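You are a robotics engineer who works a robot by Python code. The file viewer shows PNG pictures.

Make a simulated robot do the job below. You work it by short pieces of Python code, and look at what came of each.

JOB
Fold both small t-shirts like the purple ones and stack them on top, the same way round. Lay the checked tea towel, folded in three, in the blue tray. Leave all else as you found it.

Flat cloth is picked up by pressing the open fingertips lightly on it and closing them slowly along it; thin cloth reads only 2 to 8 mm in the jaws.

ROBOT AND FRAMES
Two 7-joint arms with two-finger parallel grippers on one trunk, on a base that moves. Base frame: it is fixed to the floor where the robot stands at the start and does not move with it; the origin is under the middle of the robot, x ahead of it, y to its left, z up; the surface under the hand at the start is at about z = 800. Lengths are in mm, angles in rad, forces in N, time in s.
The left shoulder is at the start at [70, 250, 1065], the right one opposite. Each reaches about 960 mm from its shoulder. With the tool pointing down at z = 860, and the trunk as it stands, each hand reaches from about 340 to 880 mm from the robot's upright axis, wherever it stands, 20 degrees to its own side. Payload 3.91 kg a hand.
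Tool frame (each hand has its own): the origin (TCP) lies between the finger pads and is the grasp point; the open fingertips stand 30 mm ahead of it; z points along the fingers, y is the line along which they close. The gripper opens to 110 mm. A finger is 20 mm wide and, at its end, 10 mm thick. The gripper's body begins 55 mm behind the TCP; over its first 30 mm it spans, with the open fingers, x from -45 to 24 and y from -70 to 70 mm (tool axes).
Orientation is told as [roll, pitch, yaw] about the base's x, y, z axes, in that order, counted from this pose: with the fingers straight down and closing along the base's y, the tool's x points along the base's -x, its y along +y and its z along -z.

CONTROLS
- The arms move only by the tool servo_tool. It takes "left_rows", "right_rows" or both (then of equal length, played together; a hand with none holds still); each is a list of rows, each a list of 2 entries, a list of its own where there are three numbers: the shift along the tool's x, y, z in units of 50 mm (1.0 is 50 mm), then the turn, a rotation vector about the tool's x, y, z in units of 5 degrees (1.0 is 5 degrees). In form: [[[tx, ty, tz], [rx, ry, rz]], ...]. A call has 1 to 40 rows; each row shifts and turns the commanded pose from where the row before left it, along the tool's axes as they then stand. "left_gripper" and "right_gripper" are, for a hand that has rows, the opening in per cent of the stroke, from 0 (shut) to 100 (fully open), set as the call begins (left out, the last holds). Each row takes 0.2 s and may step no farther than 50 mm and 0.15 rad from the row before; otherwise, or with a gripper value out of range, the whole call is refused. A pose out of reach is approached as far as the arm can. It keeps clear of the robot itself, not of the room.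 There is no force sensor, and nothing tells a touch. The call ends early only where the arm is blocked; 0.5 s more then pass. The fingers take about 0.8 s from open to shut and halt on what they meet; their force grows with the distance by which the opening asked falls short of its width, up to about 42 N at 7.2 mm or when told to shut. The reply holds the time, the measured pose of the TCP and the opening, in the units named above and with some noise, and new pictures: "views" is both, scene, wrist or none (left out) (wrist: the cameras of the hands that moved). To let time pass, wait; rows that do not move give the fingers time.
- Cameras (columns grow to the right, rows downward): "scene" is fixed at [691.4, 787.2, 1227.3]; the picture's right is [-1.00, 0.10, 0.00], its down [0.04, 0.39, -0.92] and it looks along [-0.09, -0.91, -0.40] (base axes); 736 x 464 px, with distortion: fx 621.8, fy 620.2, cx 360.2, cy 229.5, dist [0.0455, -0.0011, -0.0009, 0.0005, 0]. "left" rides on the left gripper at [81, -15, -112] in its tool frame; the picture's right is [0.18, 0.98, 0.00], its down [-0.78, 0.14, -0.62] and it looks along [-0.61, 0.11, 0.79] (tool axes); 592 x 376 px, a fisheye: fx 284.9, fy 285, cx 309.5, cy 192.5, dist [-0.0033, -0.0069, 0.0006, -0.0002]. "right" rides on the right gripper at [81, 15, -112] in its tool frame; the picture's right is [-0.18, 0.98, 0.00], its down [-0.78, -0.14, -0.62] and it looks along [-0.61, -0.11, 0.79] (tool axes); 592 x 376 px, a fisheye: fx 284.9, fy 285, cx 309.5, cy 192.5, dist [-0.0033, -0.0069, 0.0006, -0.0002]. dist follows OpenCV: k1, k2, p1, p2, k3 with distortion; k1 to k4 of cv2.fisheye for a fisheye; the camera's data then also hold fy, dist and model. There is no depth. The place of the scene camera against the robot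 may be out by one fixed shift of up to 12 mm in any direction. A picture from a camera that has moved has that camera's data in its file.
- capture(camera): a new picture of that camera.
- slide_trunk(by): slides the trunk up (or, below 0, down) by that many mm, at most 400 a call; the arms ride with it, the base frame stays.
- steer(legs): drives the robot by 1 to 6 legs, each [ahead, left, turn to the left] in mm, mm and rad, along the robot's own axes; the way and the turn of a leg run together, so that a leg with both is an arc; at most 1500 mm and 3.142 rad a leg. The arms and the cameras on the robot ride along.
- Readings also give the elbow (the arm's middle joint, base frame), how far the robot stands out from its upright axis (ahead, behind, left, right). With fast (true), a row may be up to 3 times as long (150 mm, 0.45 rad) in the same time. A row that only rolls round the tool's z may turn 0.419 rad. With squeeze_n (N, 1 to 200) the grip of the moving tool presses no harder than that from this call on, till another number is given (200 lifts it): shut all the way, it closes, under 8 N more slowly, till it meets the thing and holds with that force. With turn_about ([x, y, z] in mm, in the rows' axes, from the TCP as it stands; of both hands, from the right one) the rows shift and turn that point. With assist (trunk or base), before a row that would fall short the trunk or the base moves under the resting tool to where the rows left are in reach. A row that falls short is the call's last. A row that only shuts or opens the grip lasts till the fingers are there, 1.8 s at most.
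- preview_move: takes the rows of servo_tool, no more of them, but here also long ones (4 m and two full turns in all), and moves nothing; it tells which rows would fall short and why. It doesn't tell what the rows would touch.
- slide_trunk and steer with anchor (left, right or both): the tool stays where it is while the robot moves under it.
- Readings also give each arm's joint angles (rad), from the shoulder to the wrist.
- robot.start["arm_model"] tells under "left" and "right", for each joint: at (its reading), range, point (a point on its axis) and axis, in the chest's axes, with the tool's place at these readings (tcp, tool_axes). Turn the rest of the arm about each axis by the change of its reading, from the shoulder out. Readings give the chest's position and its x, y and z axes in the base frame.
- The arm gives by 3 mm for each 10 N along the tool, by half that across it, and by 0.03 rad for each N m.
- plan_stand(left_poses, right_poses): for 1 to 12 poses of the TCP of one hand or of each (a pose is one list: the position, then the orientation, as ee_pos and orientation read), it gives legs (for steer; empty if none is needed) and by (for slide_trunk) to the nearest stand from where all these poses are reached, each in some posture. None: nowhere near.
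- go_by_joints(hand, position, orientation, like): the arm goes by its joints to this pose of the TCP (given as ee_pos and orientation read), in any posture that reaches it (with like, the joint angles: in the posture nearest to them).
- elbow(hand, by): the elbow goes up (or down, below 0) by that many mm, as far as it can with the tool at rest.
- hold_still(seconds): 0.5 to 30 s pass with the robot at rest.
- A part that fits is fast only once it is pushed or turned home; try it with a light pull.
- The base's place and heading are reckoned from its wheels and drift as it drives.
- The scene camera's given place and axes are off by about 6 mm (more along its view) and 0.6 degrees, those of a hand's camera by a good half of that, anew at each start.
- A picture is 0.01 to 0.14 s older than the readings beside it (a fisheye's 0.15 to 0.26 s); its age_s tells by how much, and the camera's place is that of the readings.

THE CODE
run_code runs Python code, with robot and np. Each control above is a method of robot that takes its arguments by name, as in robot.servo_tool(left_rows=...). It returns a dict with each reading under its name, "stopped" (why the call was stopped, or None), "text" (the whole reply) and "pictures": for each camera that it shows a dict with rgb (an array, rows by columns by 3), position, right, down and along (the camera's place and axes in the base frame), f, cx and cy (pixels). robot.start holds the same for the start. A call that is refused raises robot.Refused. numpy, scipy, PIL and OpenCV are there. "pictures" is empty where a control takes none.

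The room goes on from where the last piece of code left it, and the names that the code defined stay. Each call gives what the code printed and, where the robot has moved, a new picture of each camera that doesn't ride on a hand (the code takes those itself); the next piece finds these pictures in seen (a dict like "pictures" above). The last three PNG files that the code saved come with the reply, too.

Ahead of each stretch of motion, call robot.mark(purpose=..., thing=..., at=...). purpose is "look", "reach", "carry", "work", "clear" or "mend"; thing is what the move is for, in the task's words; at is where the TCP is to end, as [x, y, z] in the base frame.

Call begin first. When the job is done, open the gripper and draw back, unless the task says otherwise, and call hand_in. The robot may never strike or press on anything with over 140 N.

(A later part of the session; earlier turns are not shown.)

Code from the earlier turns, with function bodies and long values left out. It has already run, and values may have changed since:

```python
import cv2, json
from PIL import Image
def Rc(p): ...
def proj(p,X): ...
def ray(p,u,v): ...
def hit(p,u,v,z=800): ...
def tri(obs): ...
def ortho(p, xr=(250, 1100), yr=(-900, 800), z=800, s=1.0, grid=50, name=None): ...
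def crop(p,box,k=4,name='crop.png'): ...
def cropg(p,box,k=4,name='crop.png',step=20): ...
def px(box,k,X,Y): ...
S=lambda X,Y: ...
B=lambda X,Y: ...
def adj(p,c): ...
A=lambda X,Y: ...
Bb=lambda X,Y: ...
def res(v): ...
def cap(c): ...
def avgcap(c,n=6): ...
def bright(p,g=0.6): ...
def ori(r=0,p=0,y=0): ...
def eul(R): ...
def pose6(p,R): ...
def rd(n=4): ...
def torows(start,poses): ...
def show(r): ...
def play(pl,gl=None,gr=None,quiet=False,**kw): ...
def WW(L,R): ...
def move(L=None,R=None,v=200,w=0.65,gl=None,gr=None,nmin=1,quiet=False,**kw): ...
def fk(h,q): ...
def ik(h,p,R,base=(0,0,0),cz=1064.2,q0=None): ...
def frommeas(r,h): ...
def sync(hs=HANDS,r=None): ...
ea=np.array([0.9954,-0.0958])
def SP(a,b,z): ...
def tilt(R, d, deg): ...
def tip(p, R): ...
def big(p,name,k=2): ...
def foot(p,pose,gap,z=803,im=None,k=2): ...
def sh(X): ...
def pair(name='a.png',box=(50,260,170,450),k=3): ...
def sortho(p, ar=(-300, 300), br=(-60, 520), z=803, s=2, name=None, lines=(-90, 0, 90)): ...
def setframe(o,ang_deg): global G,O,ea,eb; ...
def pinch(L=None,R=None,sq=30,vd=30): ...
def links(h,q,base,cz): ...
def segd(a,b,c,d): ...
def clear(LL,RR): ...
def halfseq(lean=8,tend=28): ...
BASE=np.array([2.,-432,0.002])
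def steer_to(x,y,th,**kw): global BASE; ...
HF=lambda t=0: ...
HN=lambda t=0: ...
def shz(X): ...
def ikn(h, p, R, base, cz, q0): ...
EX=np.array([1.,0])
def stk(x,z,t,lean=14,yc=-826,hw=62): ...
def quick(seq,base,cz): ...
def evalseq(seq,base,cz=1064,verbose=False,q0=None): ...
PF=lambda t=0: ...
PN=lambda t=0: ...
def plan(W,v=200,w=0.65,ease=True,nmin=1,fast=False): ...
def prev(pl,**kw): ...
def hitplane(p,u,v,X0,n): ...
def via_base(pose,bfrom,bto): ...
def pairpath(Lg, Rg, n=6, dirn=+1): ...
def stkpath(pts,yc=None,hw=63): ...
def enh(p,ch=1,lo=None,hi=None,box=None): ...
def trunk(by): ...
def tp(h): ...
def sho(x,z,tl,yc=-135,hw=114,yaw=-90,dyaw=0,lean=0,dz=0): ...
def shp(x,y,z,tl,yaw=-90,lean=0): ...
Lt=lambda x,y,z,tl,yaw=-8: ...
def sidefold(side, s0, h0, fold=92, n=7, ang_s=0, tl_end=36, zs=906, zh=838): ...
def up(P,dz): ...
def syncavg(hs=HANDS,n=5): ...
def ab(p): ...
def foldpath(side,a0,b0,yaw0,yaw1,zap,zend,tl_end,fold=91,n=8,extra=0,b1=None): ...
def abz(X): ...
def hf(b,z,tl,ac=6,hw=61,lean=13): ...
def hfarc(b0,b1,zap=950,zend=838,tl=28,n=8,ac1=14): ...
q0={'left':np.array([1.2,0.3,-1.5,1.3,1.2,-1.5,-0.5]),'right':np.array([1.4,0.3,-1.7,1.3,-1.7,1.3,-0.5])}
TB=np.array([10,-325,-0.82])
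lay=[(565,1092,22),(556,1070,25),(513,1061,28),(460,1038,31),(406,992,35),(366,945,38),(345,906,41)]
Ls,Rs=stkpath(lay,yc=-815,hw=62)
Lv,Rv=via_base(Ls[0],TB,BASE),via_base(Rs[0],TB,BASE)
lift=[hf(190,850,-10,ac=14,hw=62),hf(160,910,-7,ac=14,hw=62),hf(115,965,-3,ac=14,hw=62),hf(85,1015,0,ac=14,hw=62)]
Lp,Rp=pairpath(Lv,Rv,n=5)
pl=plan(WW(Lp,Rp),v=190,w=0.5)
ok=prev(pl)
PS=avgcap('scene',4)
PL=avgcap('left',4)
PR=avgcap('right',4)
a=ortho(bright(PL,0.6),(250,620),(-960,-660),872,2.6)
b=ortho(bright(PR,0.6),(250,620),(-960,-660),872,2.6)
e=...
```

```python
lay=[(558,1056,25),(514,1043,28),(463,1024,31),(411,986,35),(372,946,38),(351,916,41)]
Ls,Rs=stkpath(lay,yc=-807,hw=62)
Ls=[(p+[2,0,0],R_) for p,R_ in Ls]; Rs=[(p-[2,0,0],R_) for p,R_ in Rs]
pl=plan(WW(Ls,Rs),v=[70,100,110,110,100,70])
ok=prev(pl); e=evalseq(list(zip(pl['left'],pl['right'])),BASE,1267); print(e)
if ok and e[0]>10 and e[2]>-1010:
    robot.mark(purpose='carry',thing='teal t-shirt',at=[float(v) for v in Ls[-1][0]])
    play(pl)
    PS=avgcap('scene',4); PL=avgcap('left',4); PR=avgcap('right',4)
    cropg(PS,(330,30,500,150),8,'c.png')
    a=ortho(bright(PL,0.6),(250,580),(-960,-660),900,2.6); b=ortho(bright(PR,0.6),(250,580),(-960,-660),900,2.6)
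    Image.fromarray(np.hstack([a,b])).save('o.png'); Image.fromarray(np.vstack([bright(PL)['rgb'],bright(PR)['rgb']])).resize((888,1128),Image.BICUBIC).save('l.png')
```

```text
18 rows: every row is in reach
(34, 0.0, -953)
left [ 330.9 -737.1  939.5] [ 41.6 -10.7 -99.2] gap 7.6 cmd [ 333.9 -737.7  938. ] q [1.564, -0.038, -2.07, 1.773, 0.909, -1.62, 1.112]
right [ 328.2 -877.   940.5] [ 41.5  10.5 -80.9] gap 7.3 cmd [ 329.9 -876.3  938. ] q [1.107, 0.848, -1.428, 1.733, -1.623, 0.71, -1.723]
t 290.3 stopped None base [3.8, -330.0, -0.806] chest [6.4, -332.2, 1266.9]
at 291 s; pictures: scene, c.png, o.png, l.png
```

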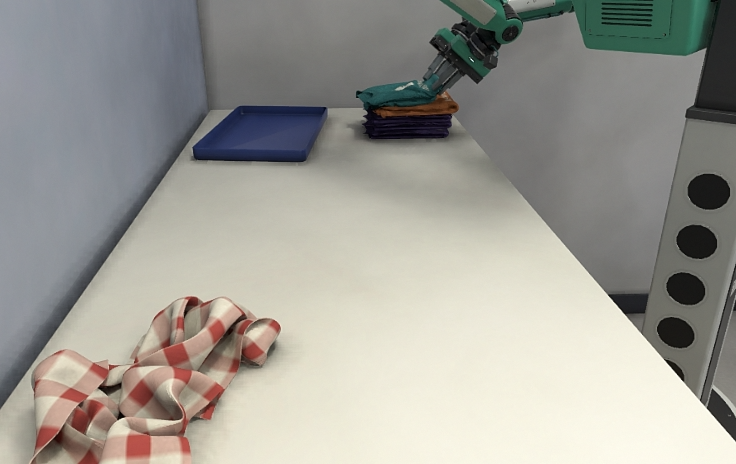

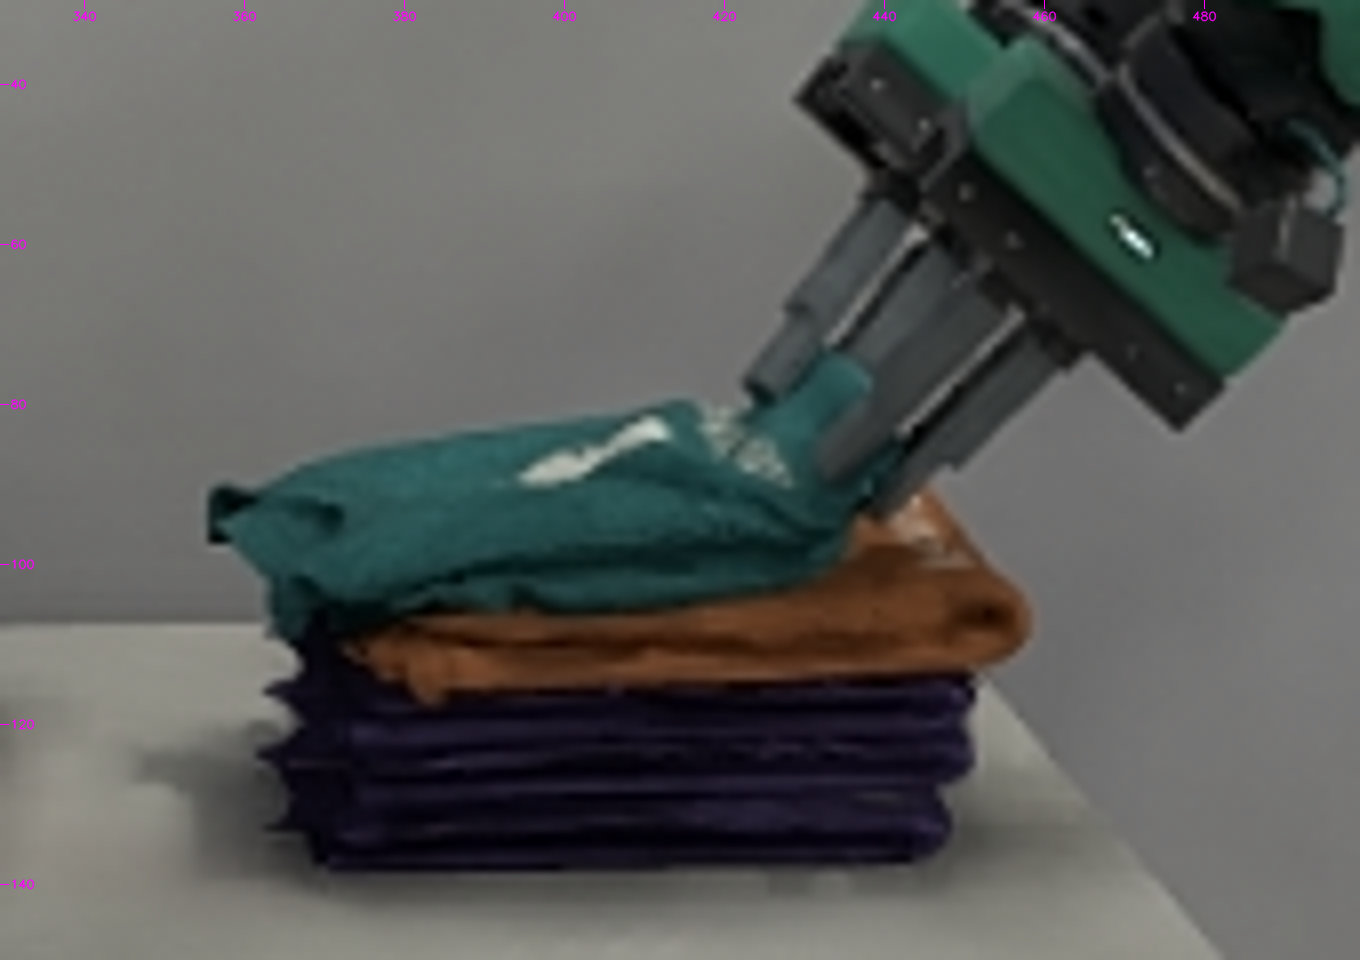

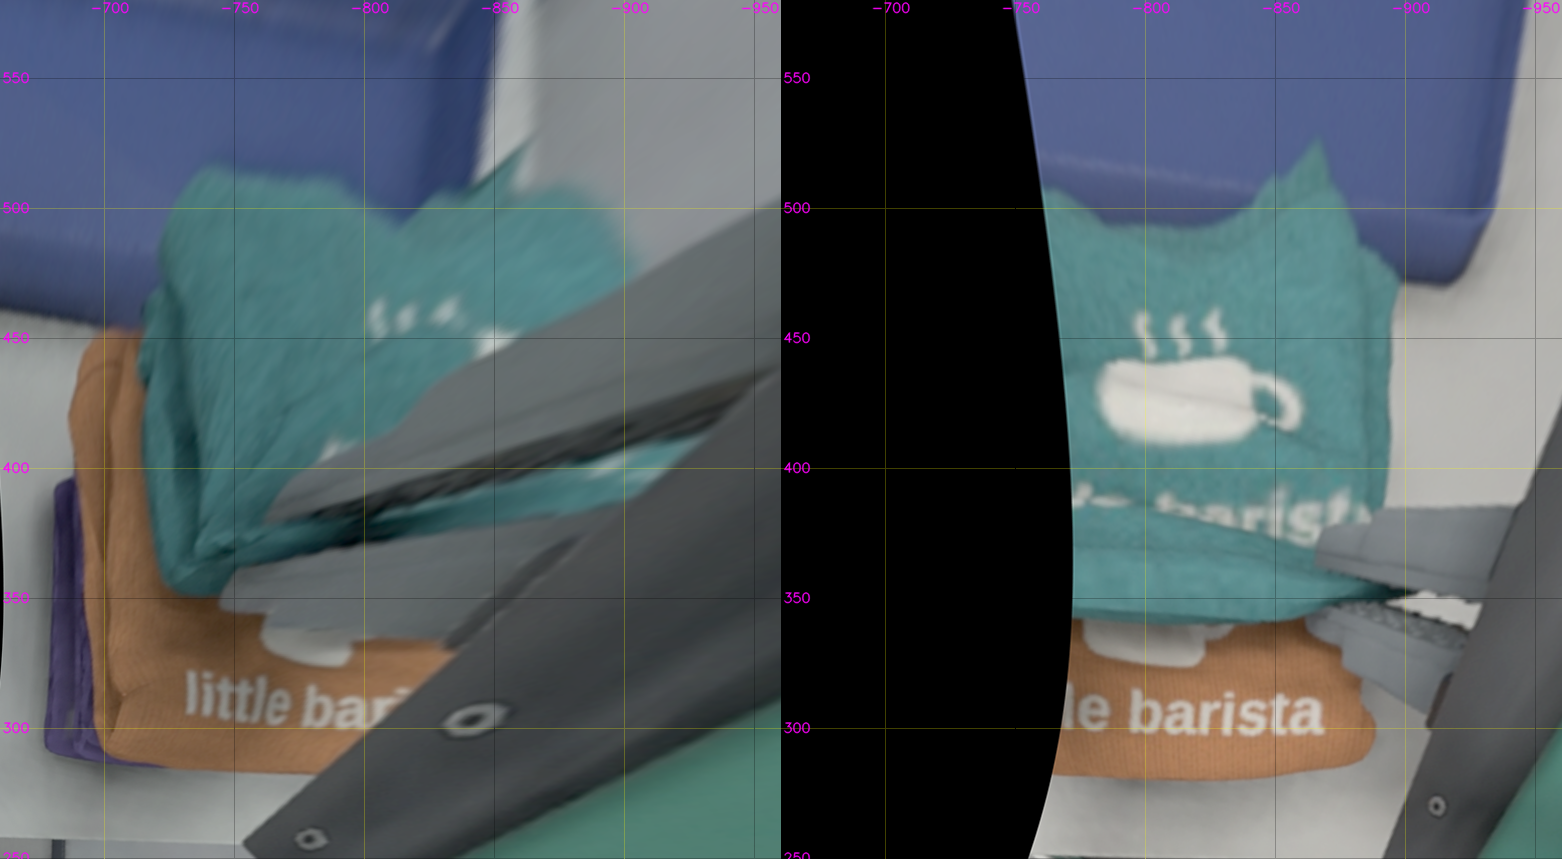

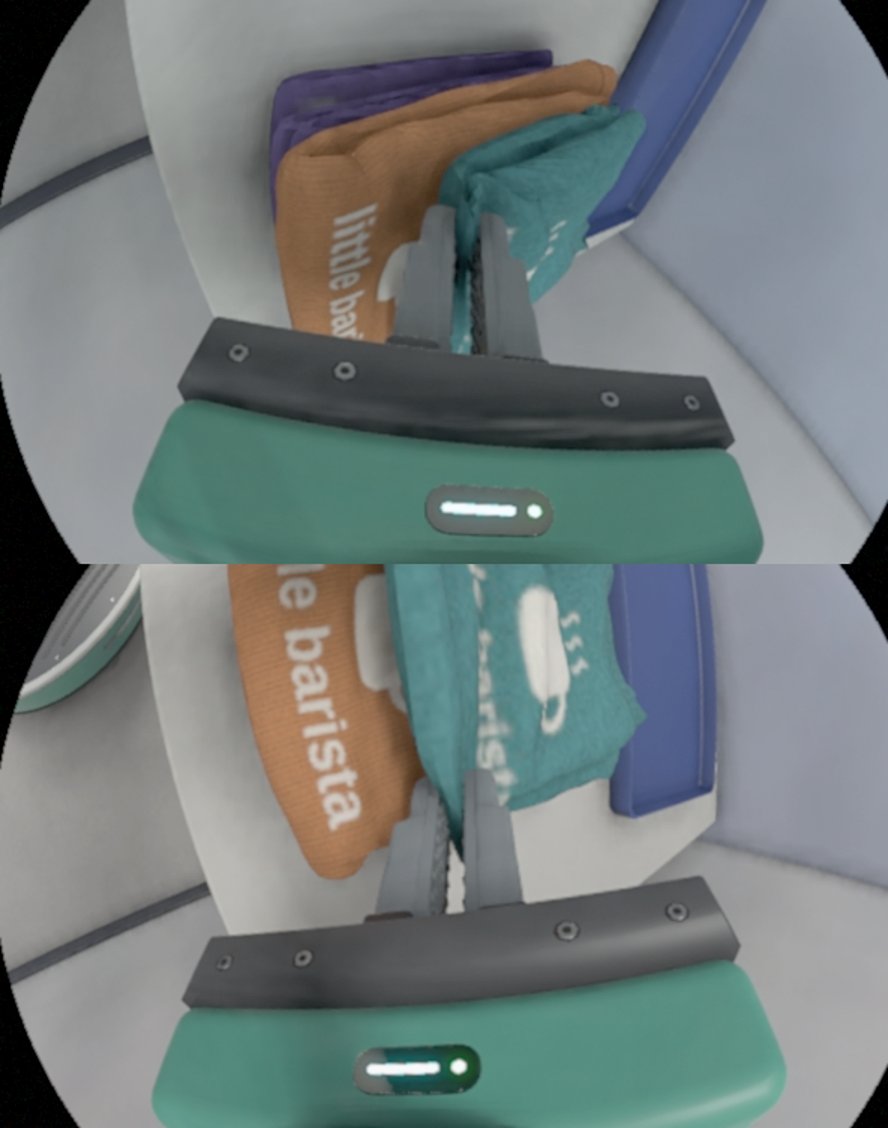

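```python
def stk2(x,z,t,yc=-804):
    a,b=stk(x,z,t,yc=yc,hw=62); return (a[0]+[2,0,0],a[1]),(b[0]-[2,0,0],b[1])
p=stk2(338,917,41); move(L=[p[0]],R=[p[1]],v=35,quiet=True)
robot.mark(purpose='clear',thing='teal t-shirt',at=[300,-740,1070])
p=stk2(336,921,41); move(L=[p[0]],R=[p[1]],gl=32,gr=32,nmin=3,quiet=True)
pts=[stk2(305,946,40),stk2(290,988,36),stk2(330,1050,22)]
pl=plan(WW([p[0] for p in pts],[p[1] for p in pts]),v=[70,120,160])
ok=prev(pl); e=evalseq(list(zip(pl['left'],pl['right'])),BASE,1267); print(e)
if ok and e[0]>10 and e[2]>-1015:
    play(pl)
    PS=avgcap('scene',4); PL=avgcap('left',4); PR=avgcap('right',4)
    cropg(PS,(330,30,500,150),8,'c.png')
    a=ortho(bright(PL,0.6),(250,580),(-960,-660),905,2.6); b=ortho(bright(PR,0.6),(250,580),(-960,-660),905,2.6)
    Image.fromarray(np.hstack([a,b])).save('o.png'); Image.fromarray(np.vstack([bright(PL)['rgb'],bright(PR)['rgb']])).resize((888,1128),Image.BICUBIC).save('l.png')
```

```text
9 rows: every row is in reach
(34, 0.0, -958)
left [ 322.  -734.5 1073.2] [ 22.9 -12.8 -95.5] gap 31.5 cmd [ 321.1 -734.7 1077. ] q [1.679, 0.154, -1.73, 1.901, 1.206, -1.585, 0.953]
right [ 316.3 -873.  1077.1] [ 22.4  12.8 -84.8] gap 32.4 cmd [ 317.1 -873.3 1077. ] q [1.421, 0.803, -1.41, 1.768, -1.471, 1.234, -1.494]
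t 295.7 stopped None base [3.8, -330.0, -0.806] chest [6.7, -332.1, 1266.9]
at 296 s; pictures: scene, c.png, o.png, l.png
```

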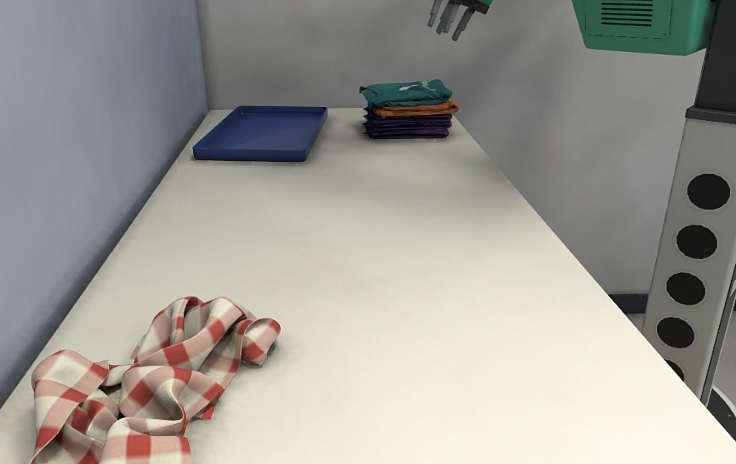

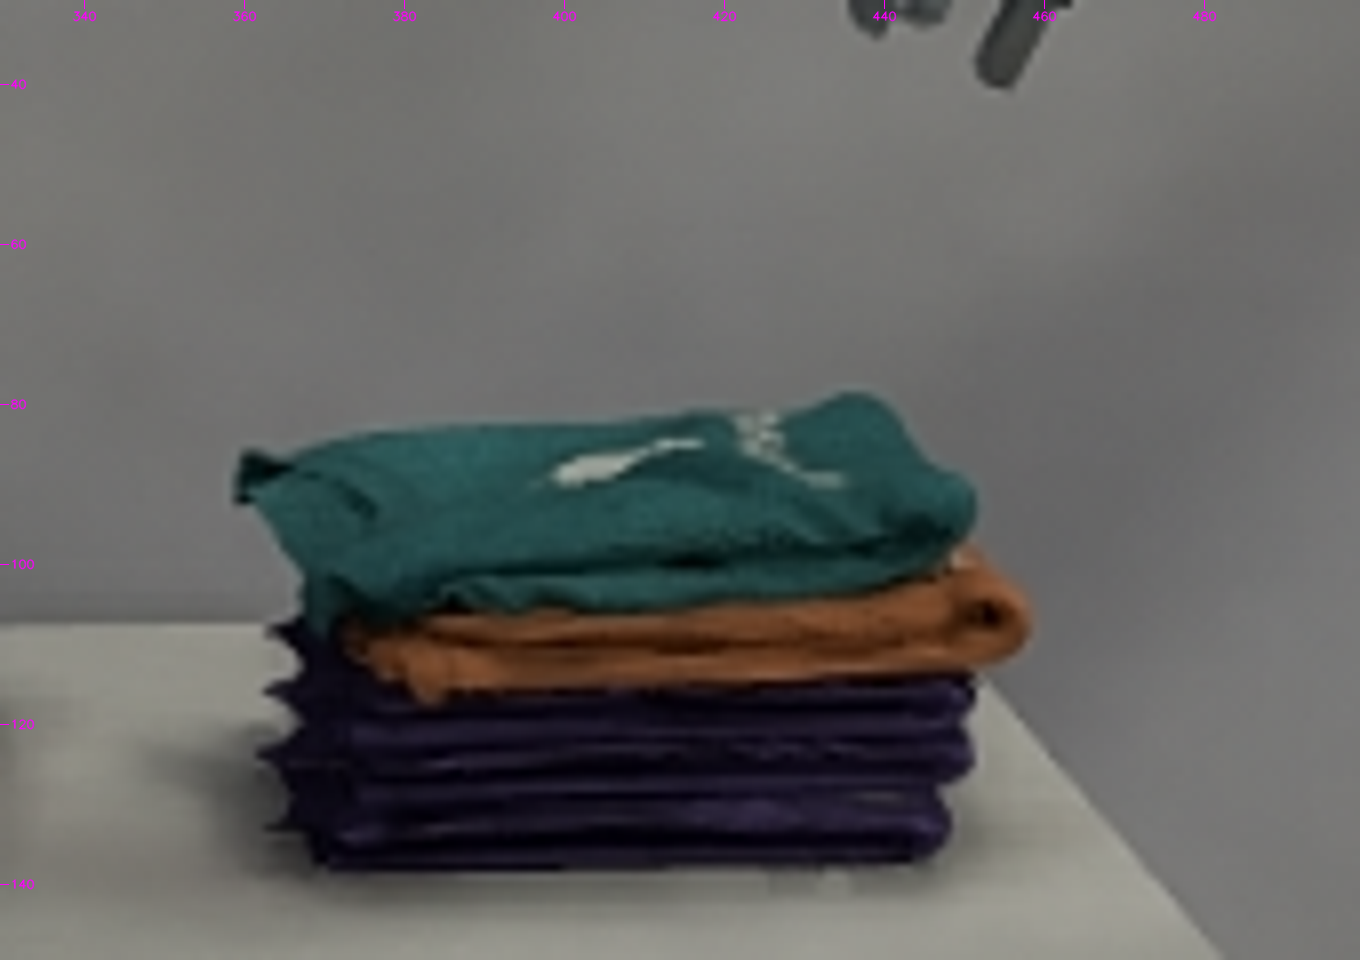

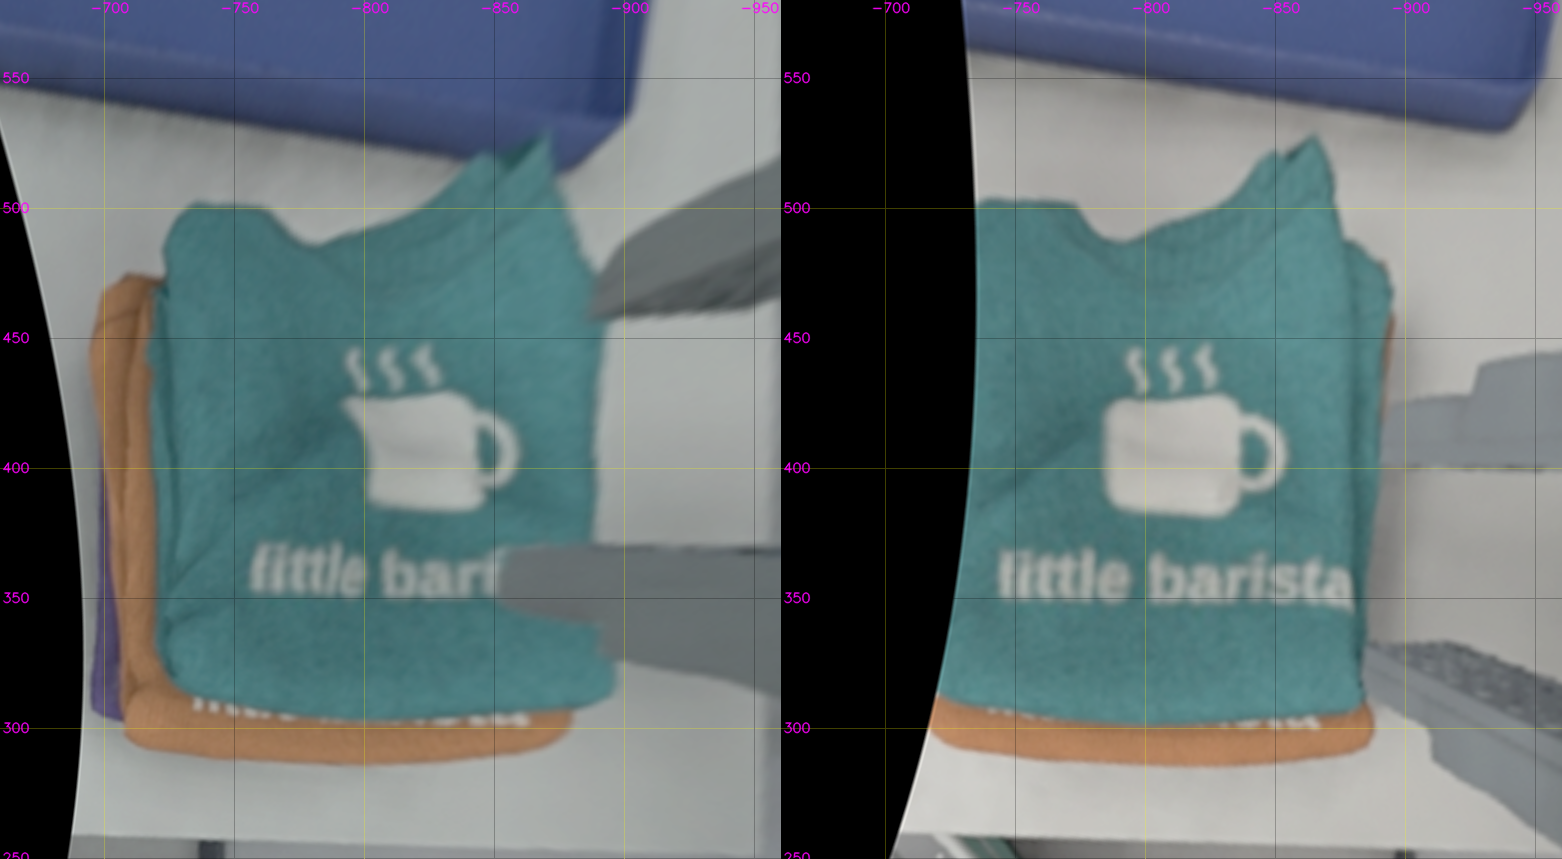

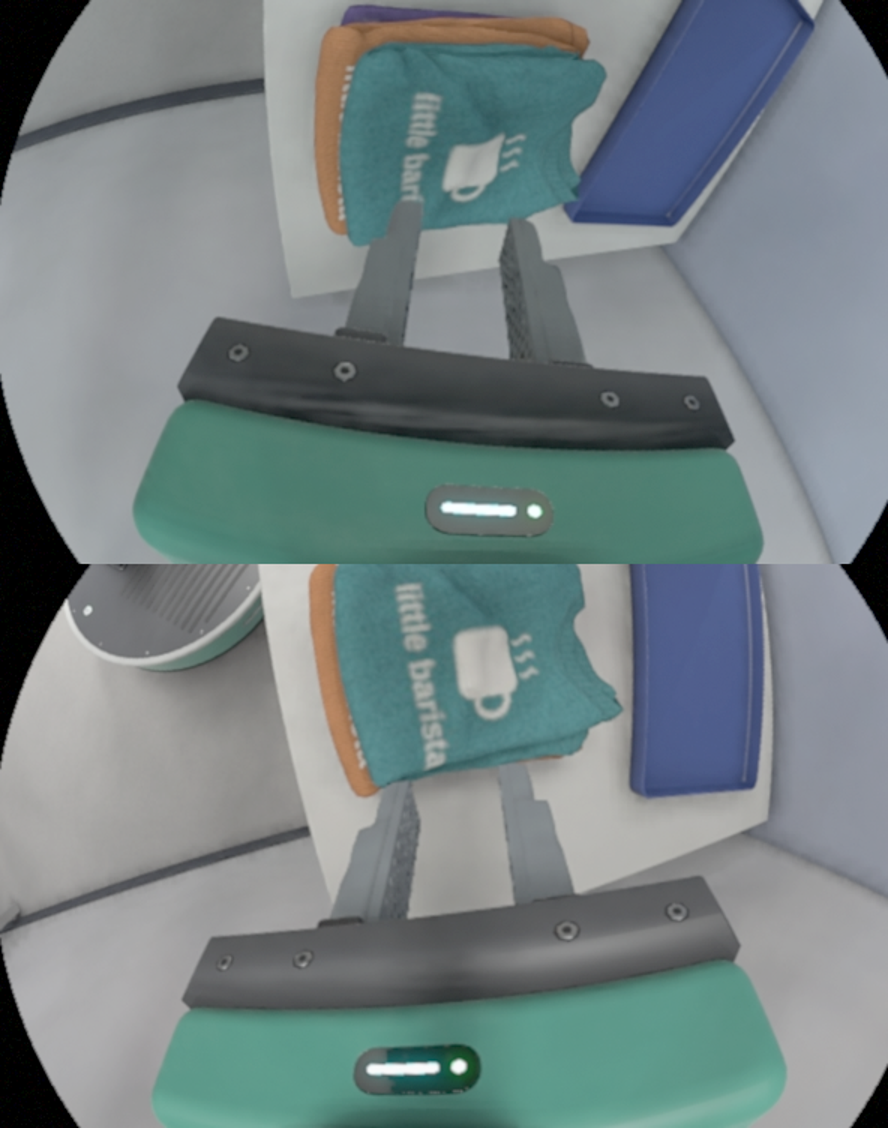

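```python
PS=avgcap('scene',8)
cropg(PS,(10,280,310,464),5,'c.png')
ortho(PS,(680,1020),(60,520),815,3,name='o.png')
a=ortho(bright(PL,0.6),(560,1010),(-1080,-500),824,1.5); b=ortho(bright(PR,0.6),(560,1010),(-1080,-500),824,1.5)
Image.fromarray(np.hstack([a,b])).save('l.png')
```

```text
at 296 s; pictures: c.png, o.png, l.png
```

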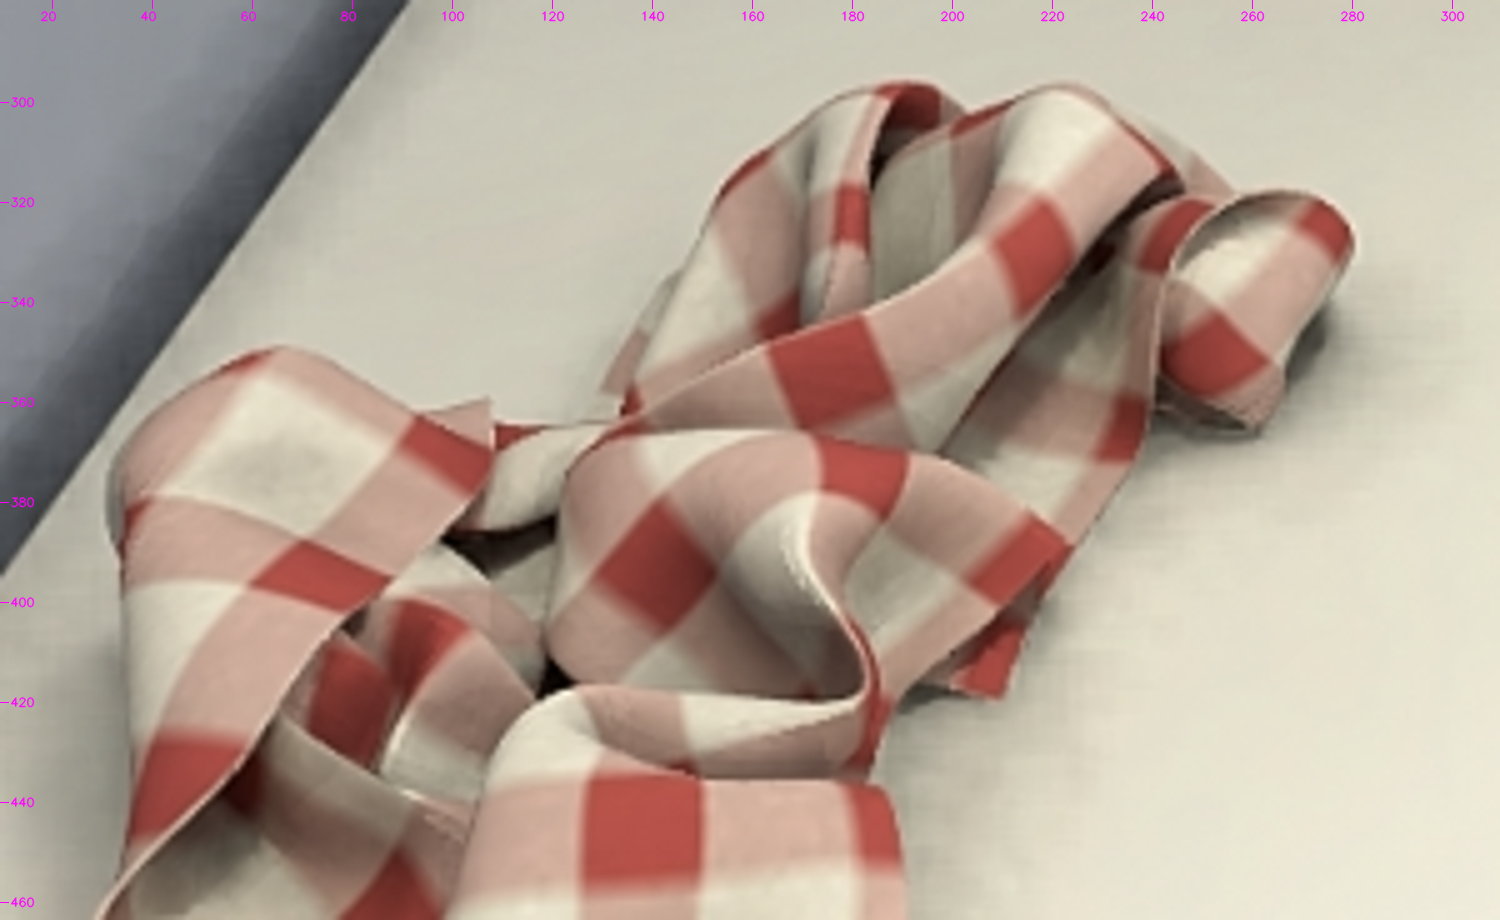

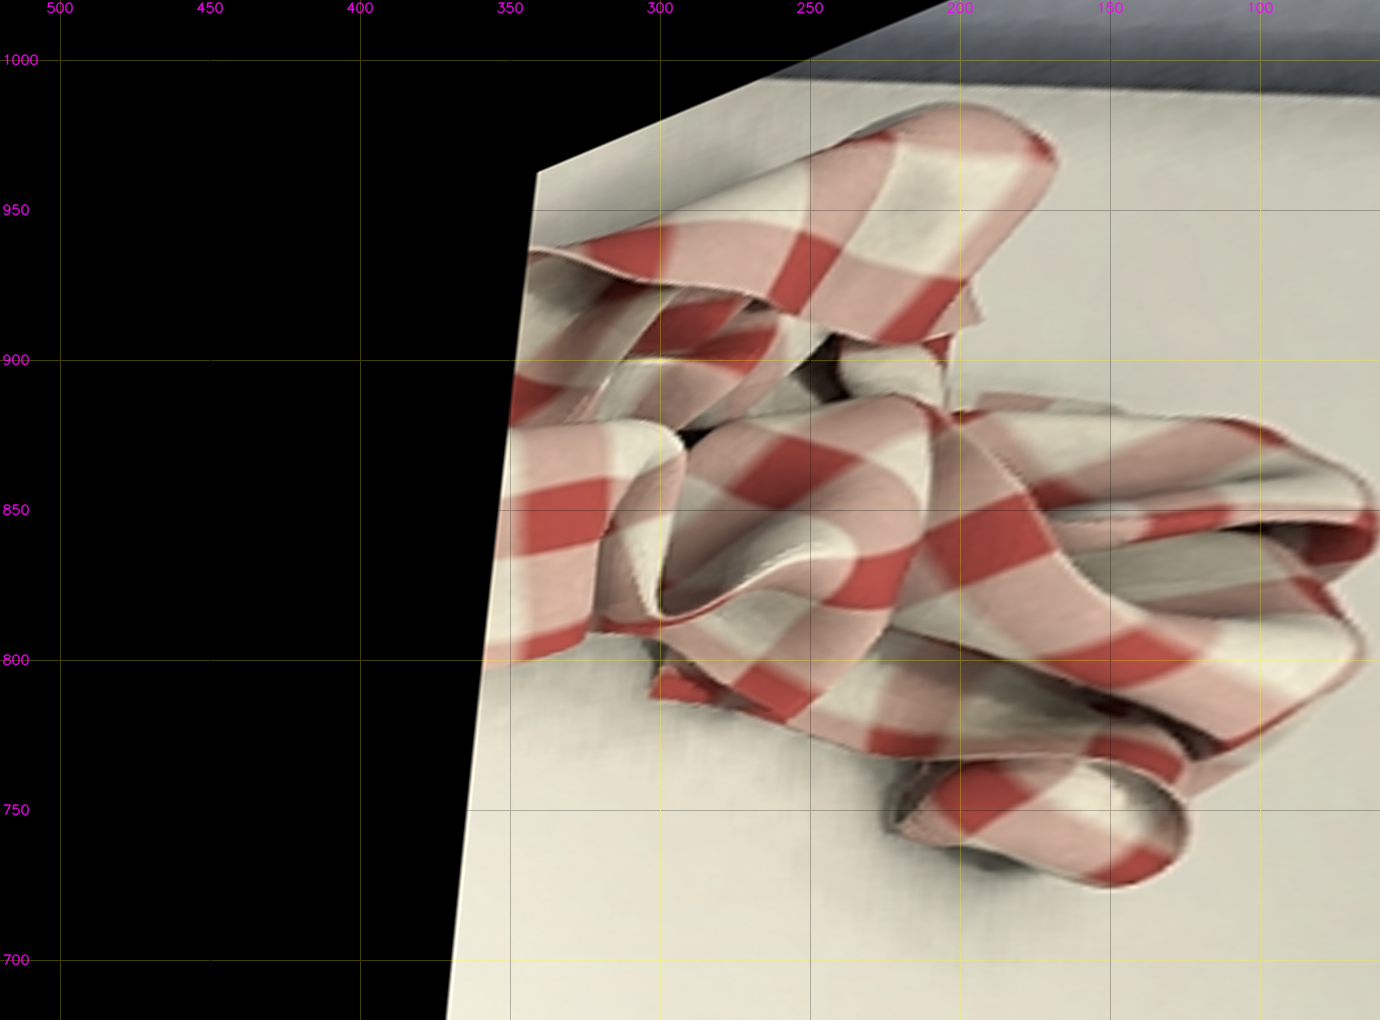

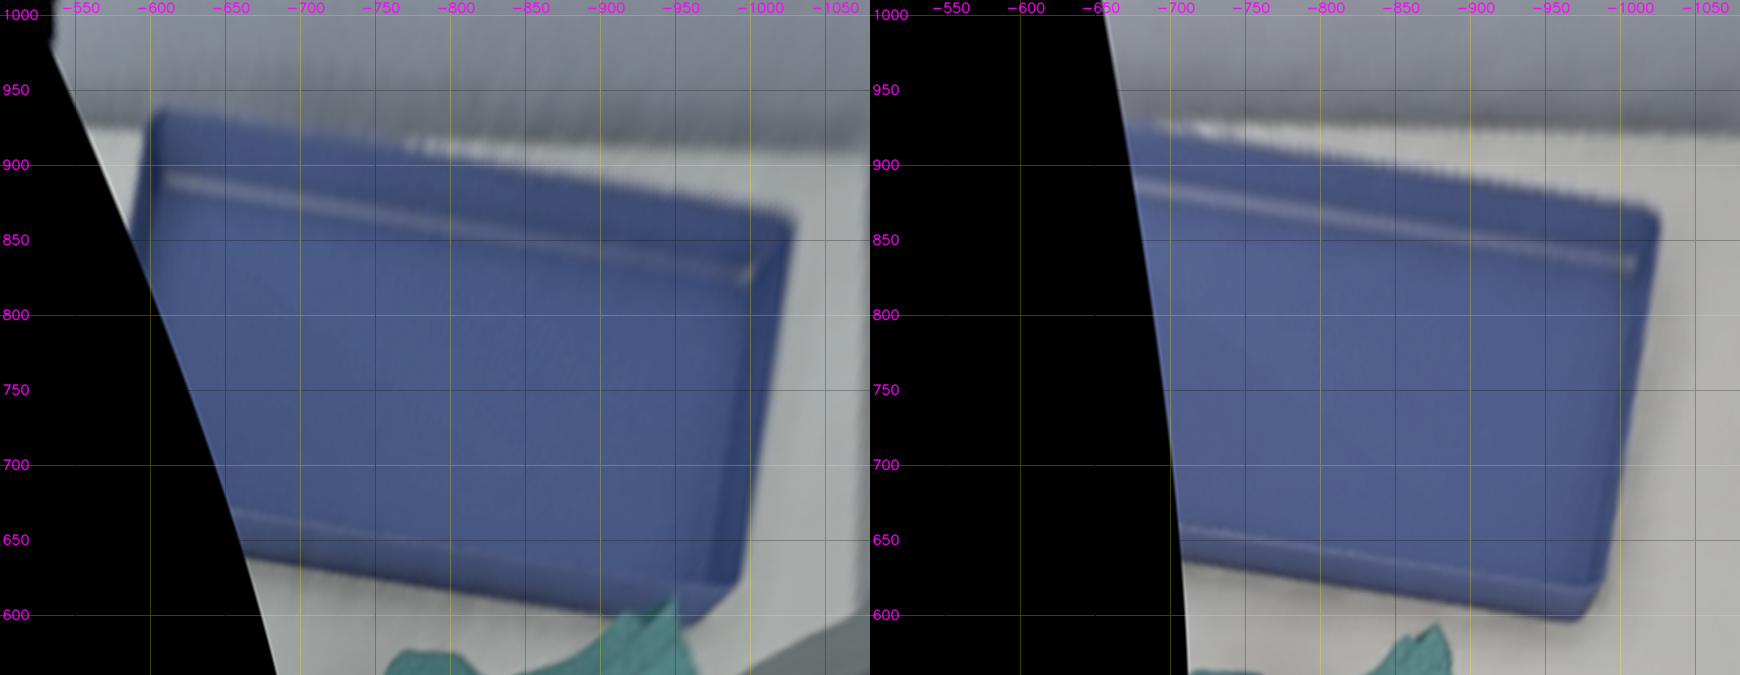

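```python
robot.mark(purpose='reach',thing='checked tea towel',at=[790,290,1000])
steer_to(98,190,0.06)
Lp=[tip([690,290,1020],tilt(ori(0,0,-15),EX,8)),tip([790,370,980],tilt(ori(0,0,-5),EX,6))]
Rp=[tip([740,110,1020],tilt(ori(0,0,-12),EX,8)),tip([780,140,980],tilt(ori(0,0,8),EX,6))]
pl=plan(WW(Lp,Rp),v=220)
ok=prev(pl); e=evalseq(list(zip(pl['left'],pl['right'])),BASE,1267); print(e)
if ok and e[0]>10:
    play(pl)
    PS=avgcap('scene',4); PL=avgcap('left',6); PR=avgcap('right',6)
    big(PL,'l.png',3); big(PR,'r.png',3)
```

```text
left [ 615.5  186.3 1075.4] [ 22.7 -12.8 -45.5] gap 31.5 cmd [ 615.5  186.3 1075.4] q [1.679, 0.155, -1.728, 1.902, 1.206, -1.583, 0.953]
right [ 717.3   91.8 1076.5] [ 22.6  12.8 -34.8] gap 32.4 cmd [ 717.3   91.8 1076.5] q [1.419, 0.801, -1.41, 1.766, -1.473, 1.232, -1.496]
t 299.1 stopped None base [101.4, 206.5, 0.068] chest [105.4, 204.7, 1266.3]
10 rows: every row is in reach
(22, 0.0, -292)
left [ 784.9  368.7 1007.9] [ 0.5 -6.  -5.2] gap 31.5 cmd [ 786.9  370.  1009.8] q [1.492, 0.449, -1.623, 1.393, 1.431, -1.405, 0.805]
right [ 777.4  140.4 1011. ] [-0.9 -5.6  7.8] gap 32.4 cmd [ 776.9  140.  1009.8] q [1.492, 0.464, -1.621, 1.475, -1.726, 1.429, -2.187]
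t 302.1 stopped None base [101.5, 206.5, 0.068] chest [105.7, 206.6, 1268.2]
at 302 s; pictures: scene, l.png, r.png
```

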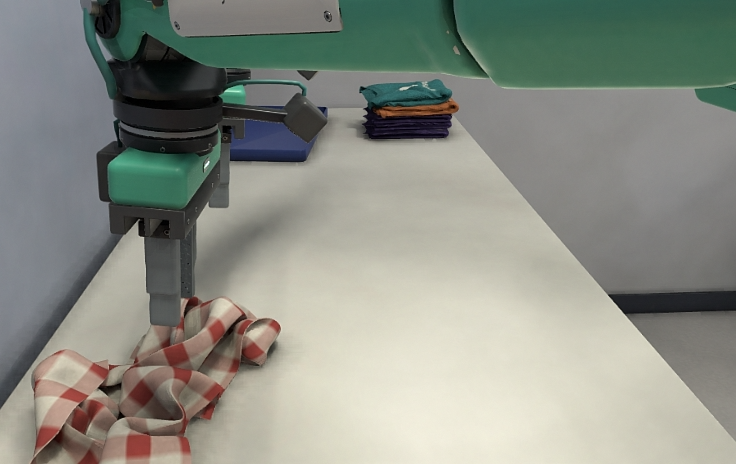

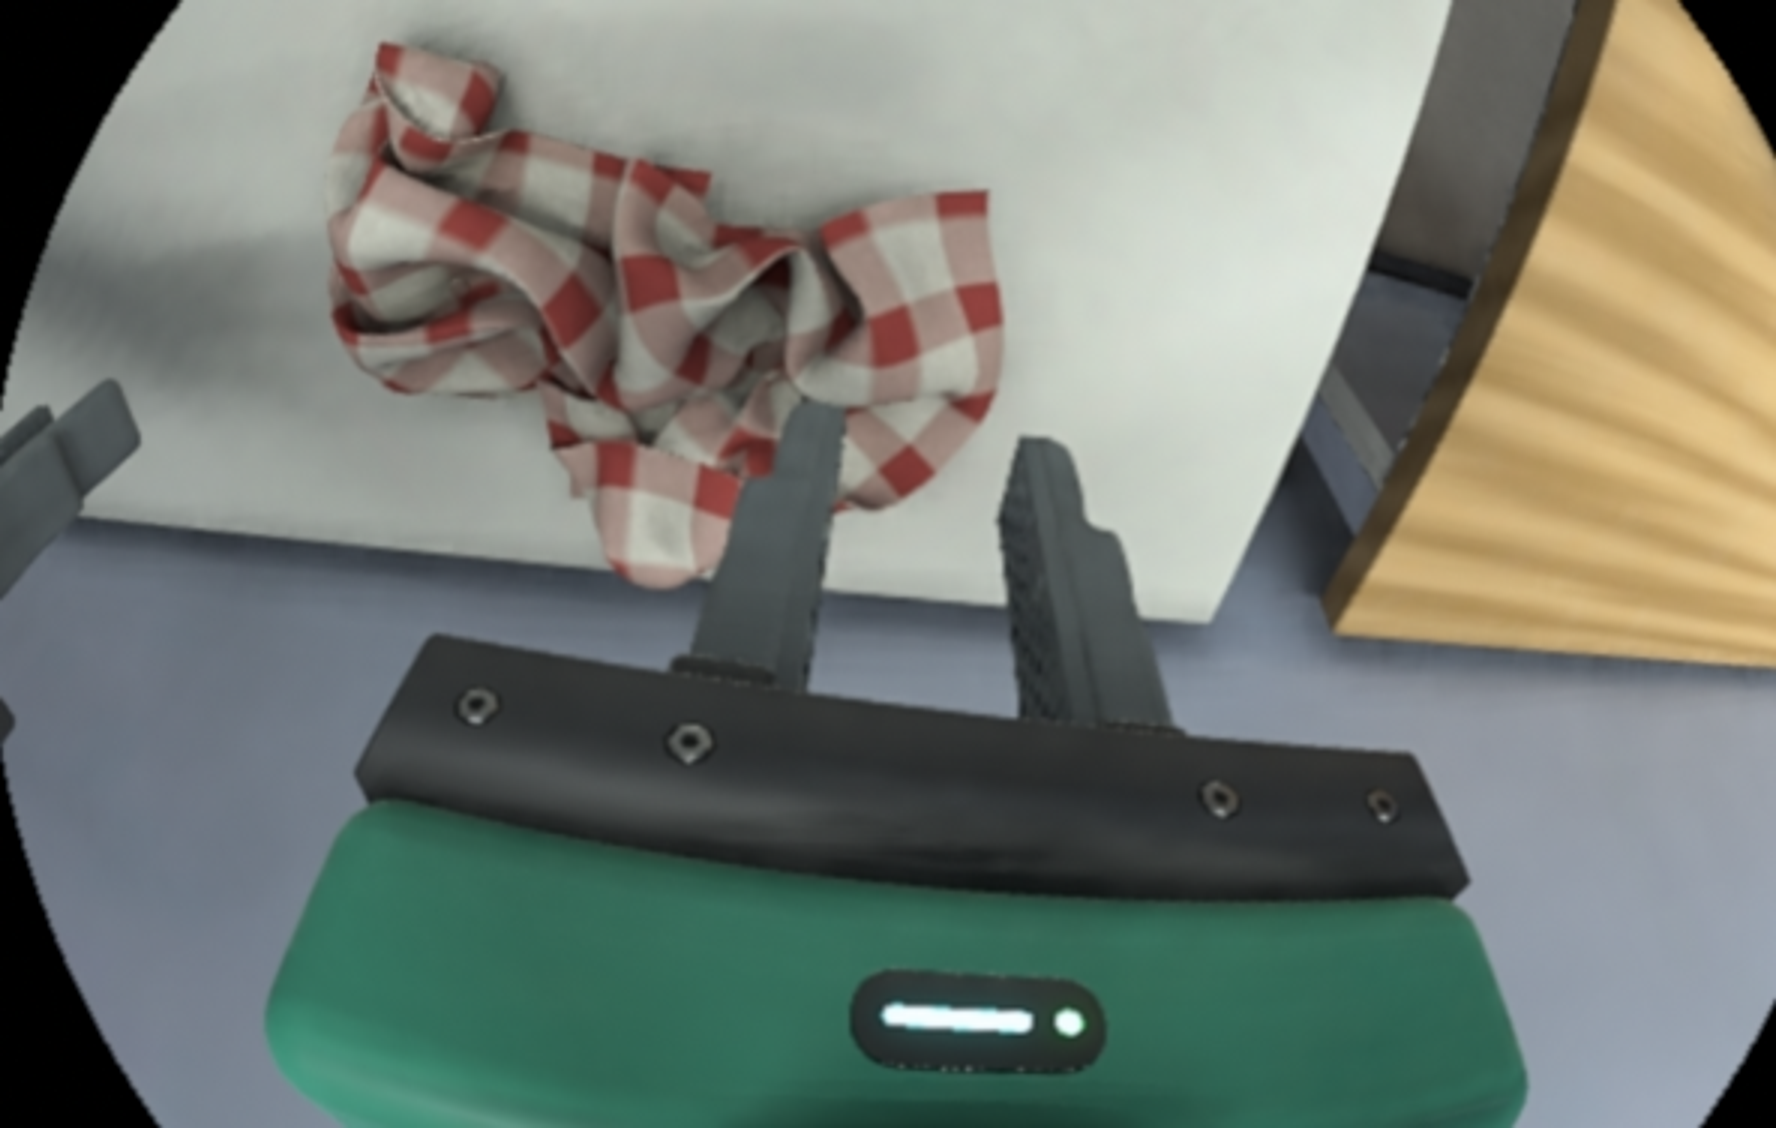

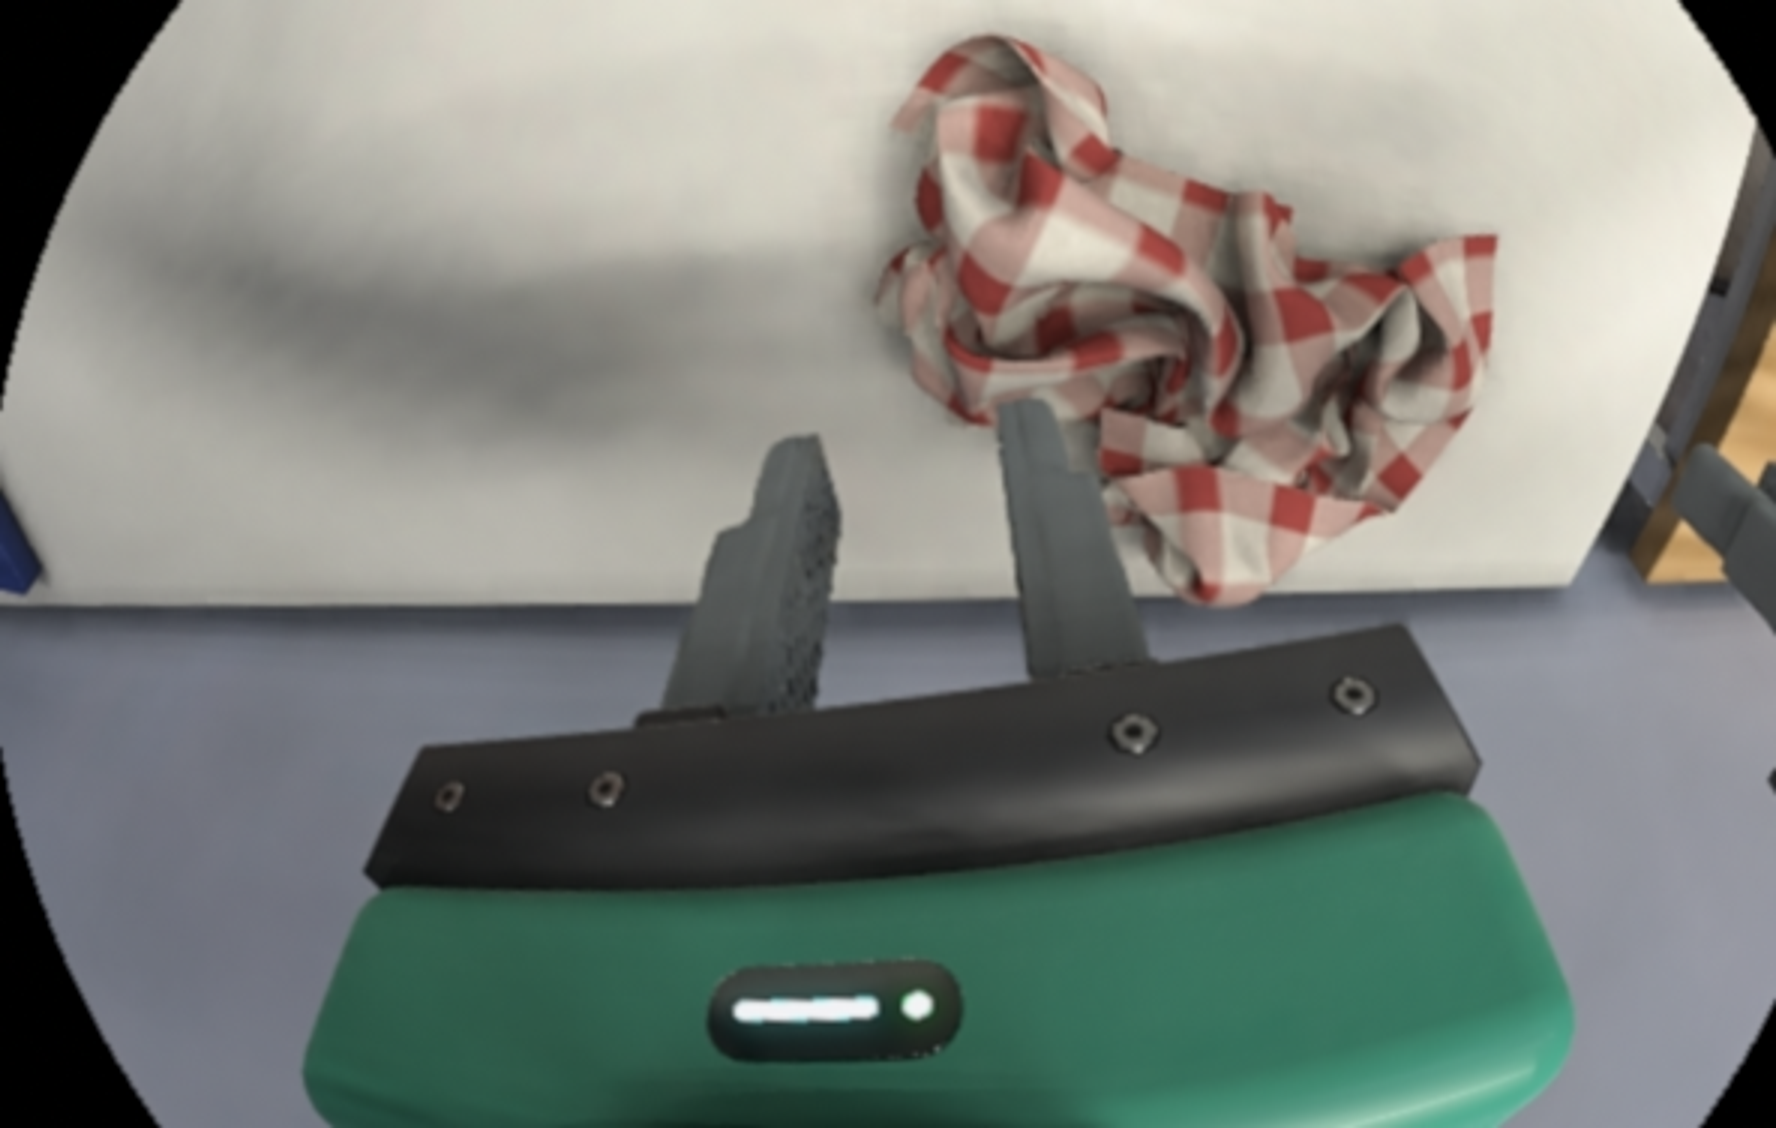

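```python
def sharp(p,amt=1.0,s=1.2):
    q=dict(p); g=p['rgb'].astype(float); q['rgb']=np.clip(g+amt*(g-cv2.GaussianBlur(g,(0,0),s)),0,255).astype(np.uint8); return q
PL=avgcap('left',12); PR=avgcap('right',12)
cropg(sharp(PL),(100,5,345,205),7,'l.png',10); cropg(sharp(PR),(285,5,510,210),7,'r.png',10)
a=ortho(sharp(PL),(690,1010),(80,470),815,2.3); b=ortho(sharp(PR),(690,1010),(80,470),815,2.3)
Image.fromarray(np.hstack([a,b])).save('o.png')
```

```text
at 302 s; pictures: l.png, r.png, o.png
```

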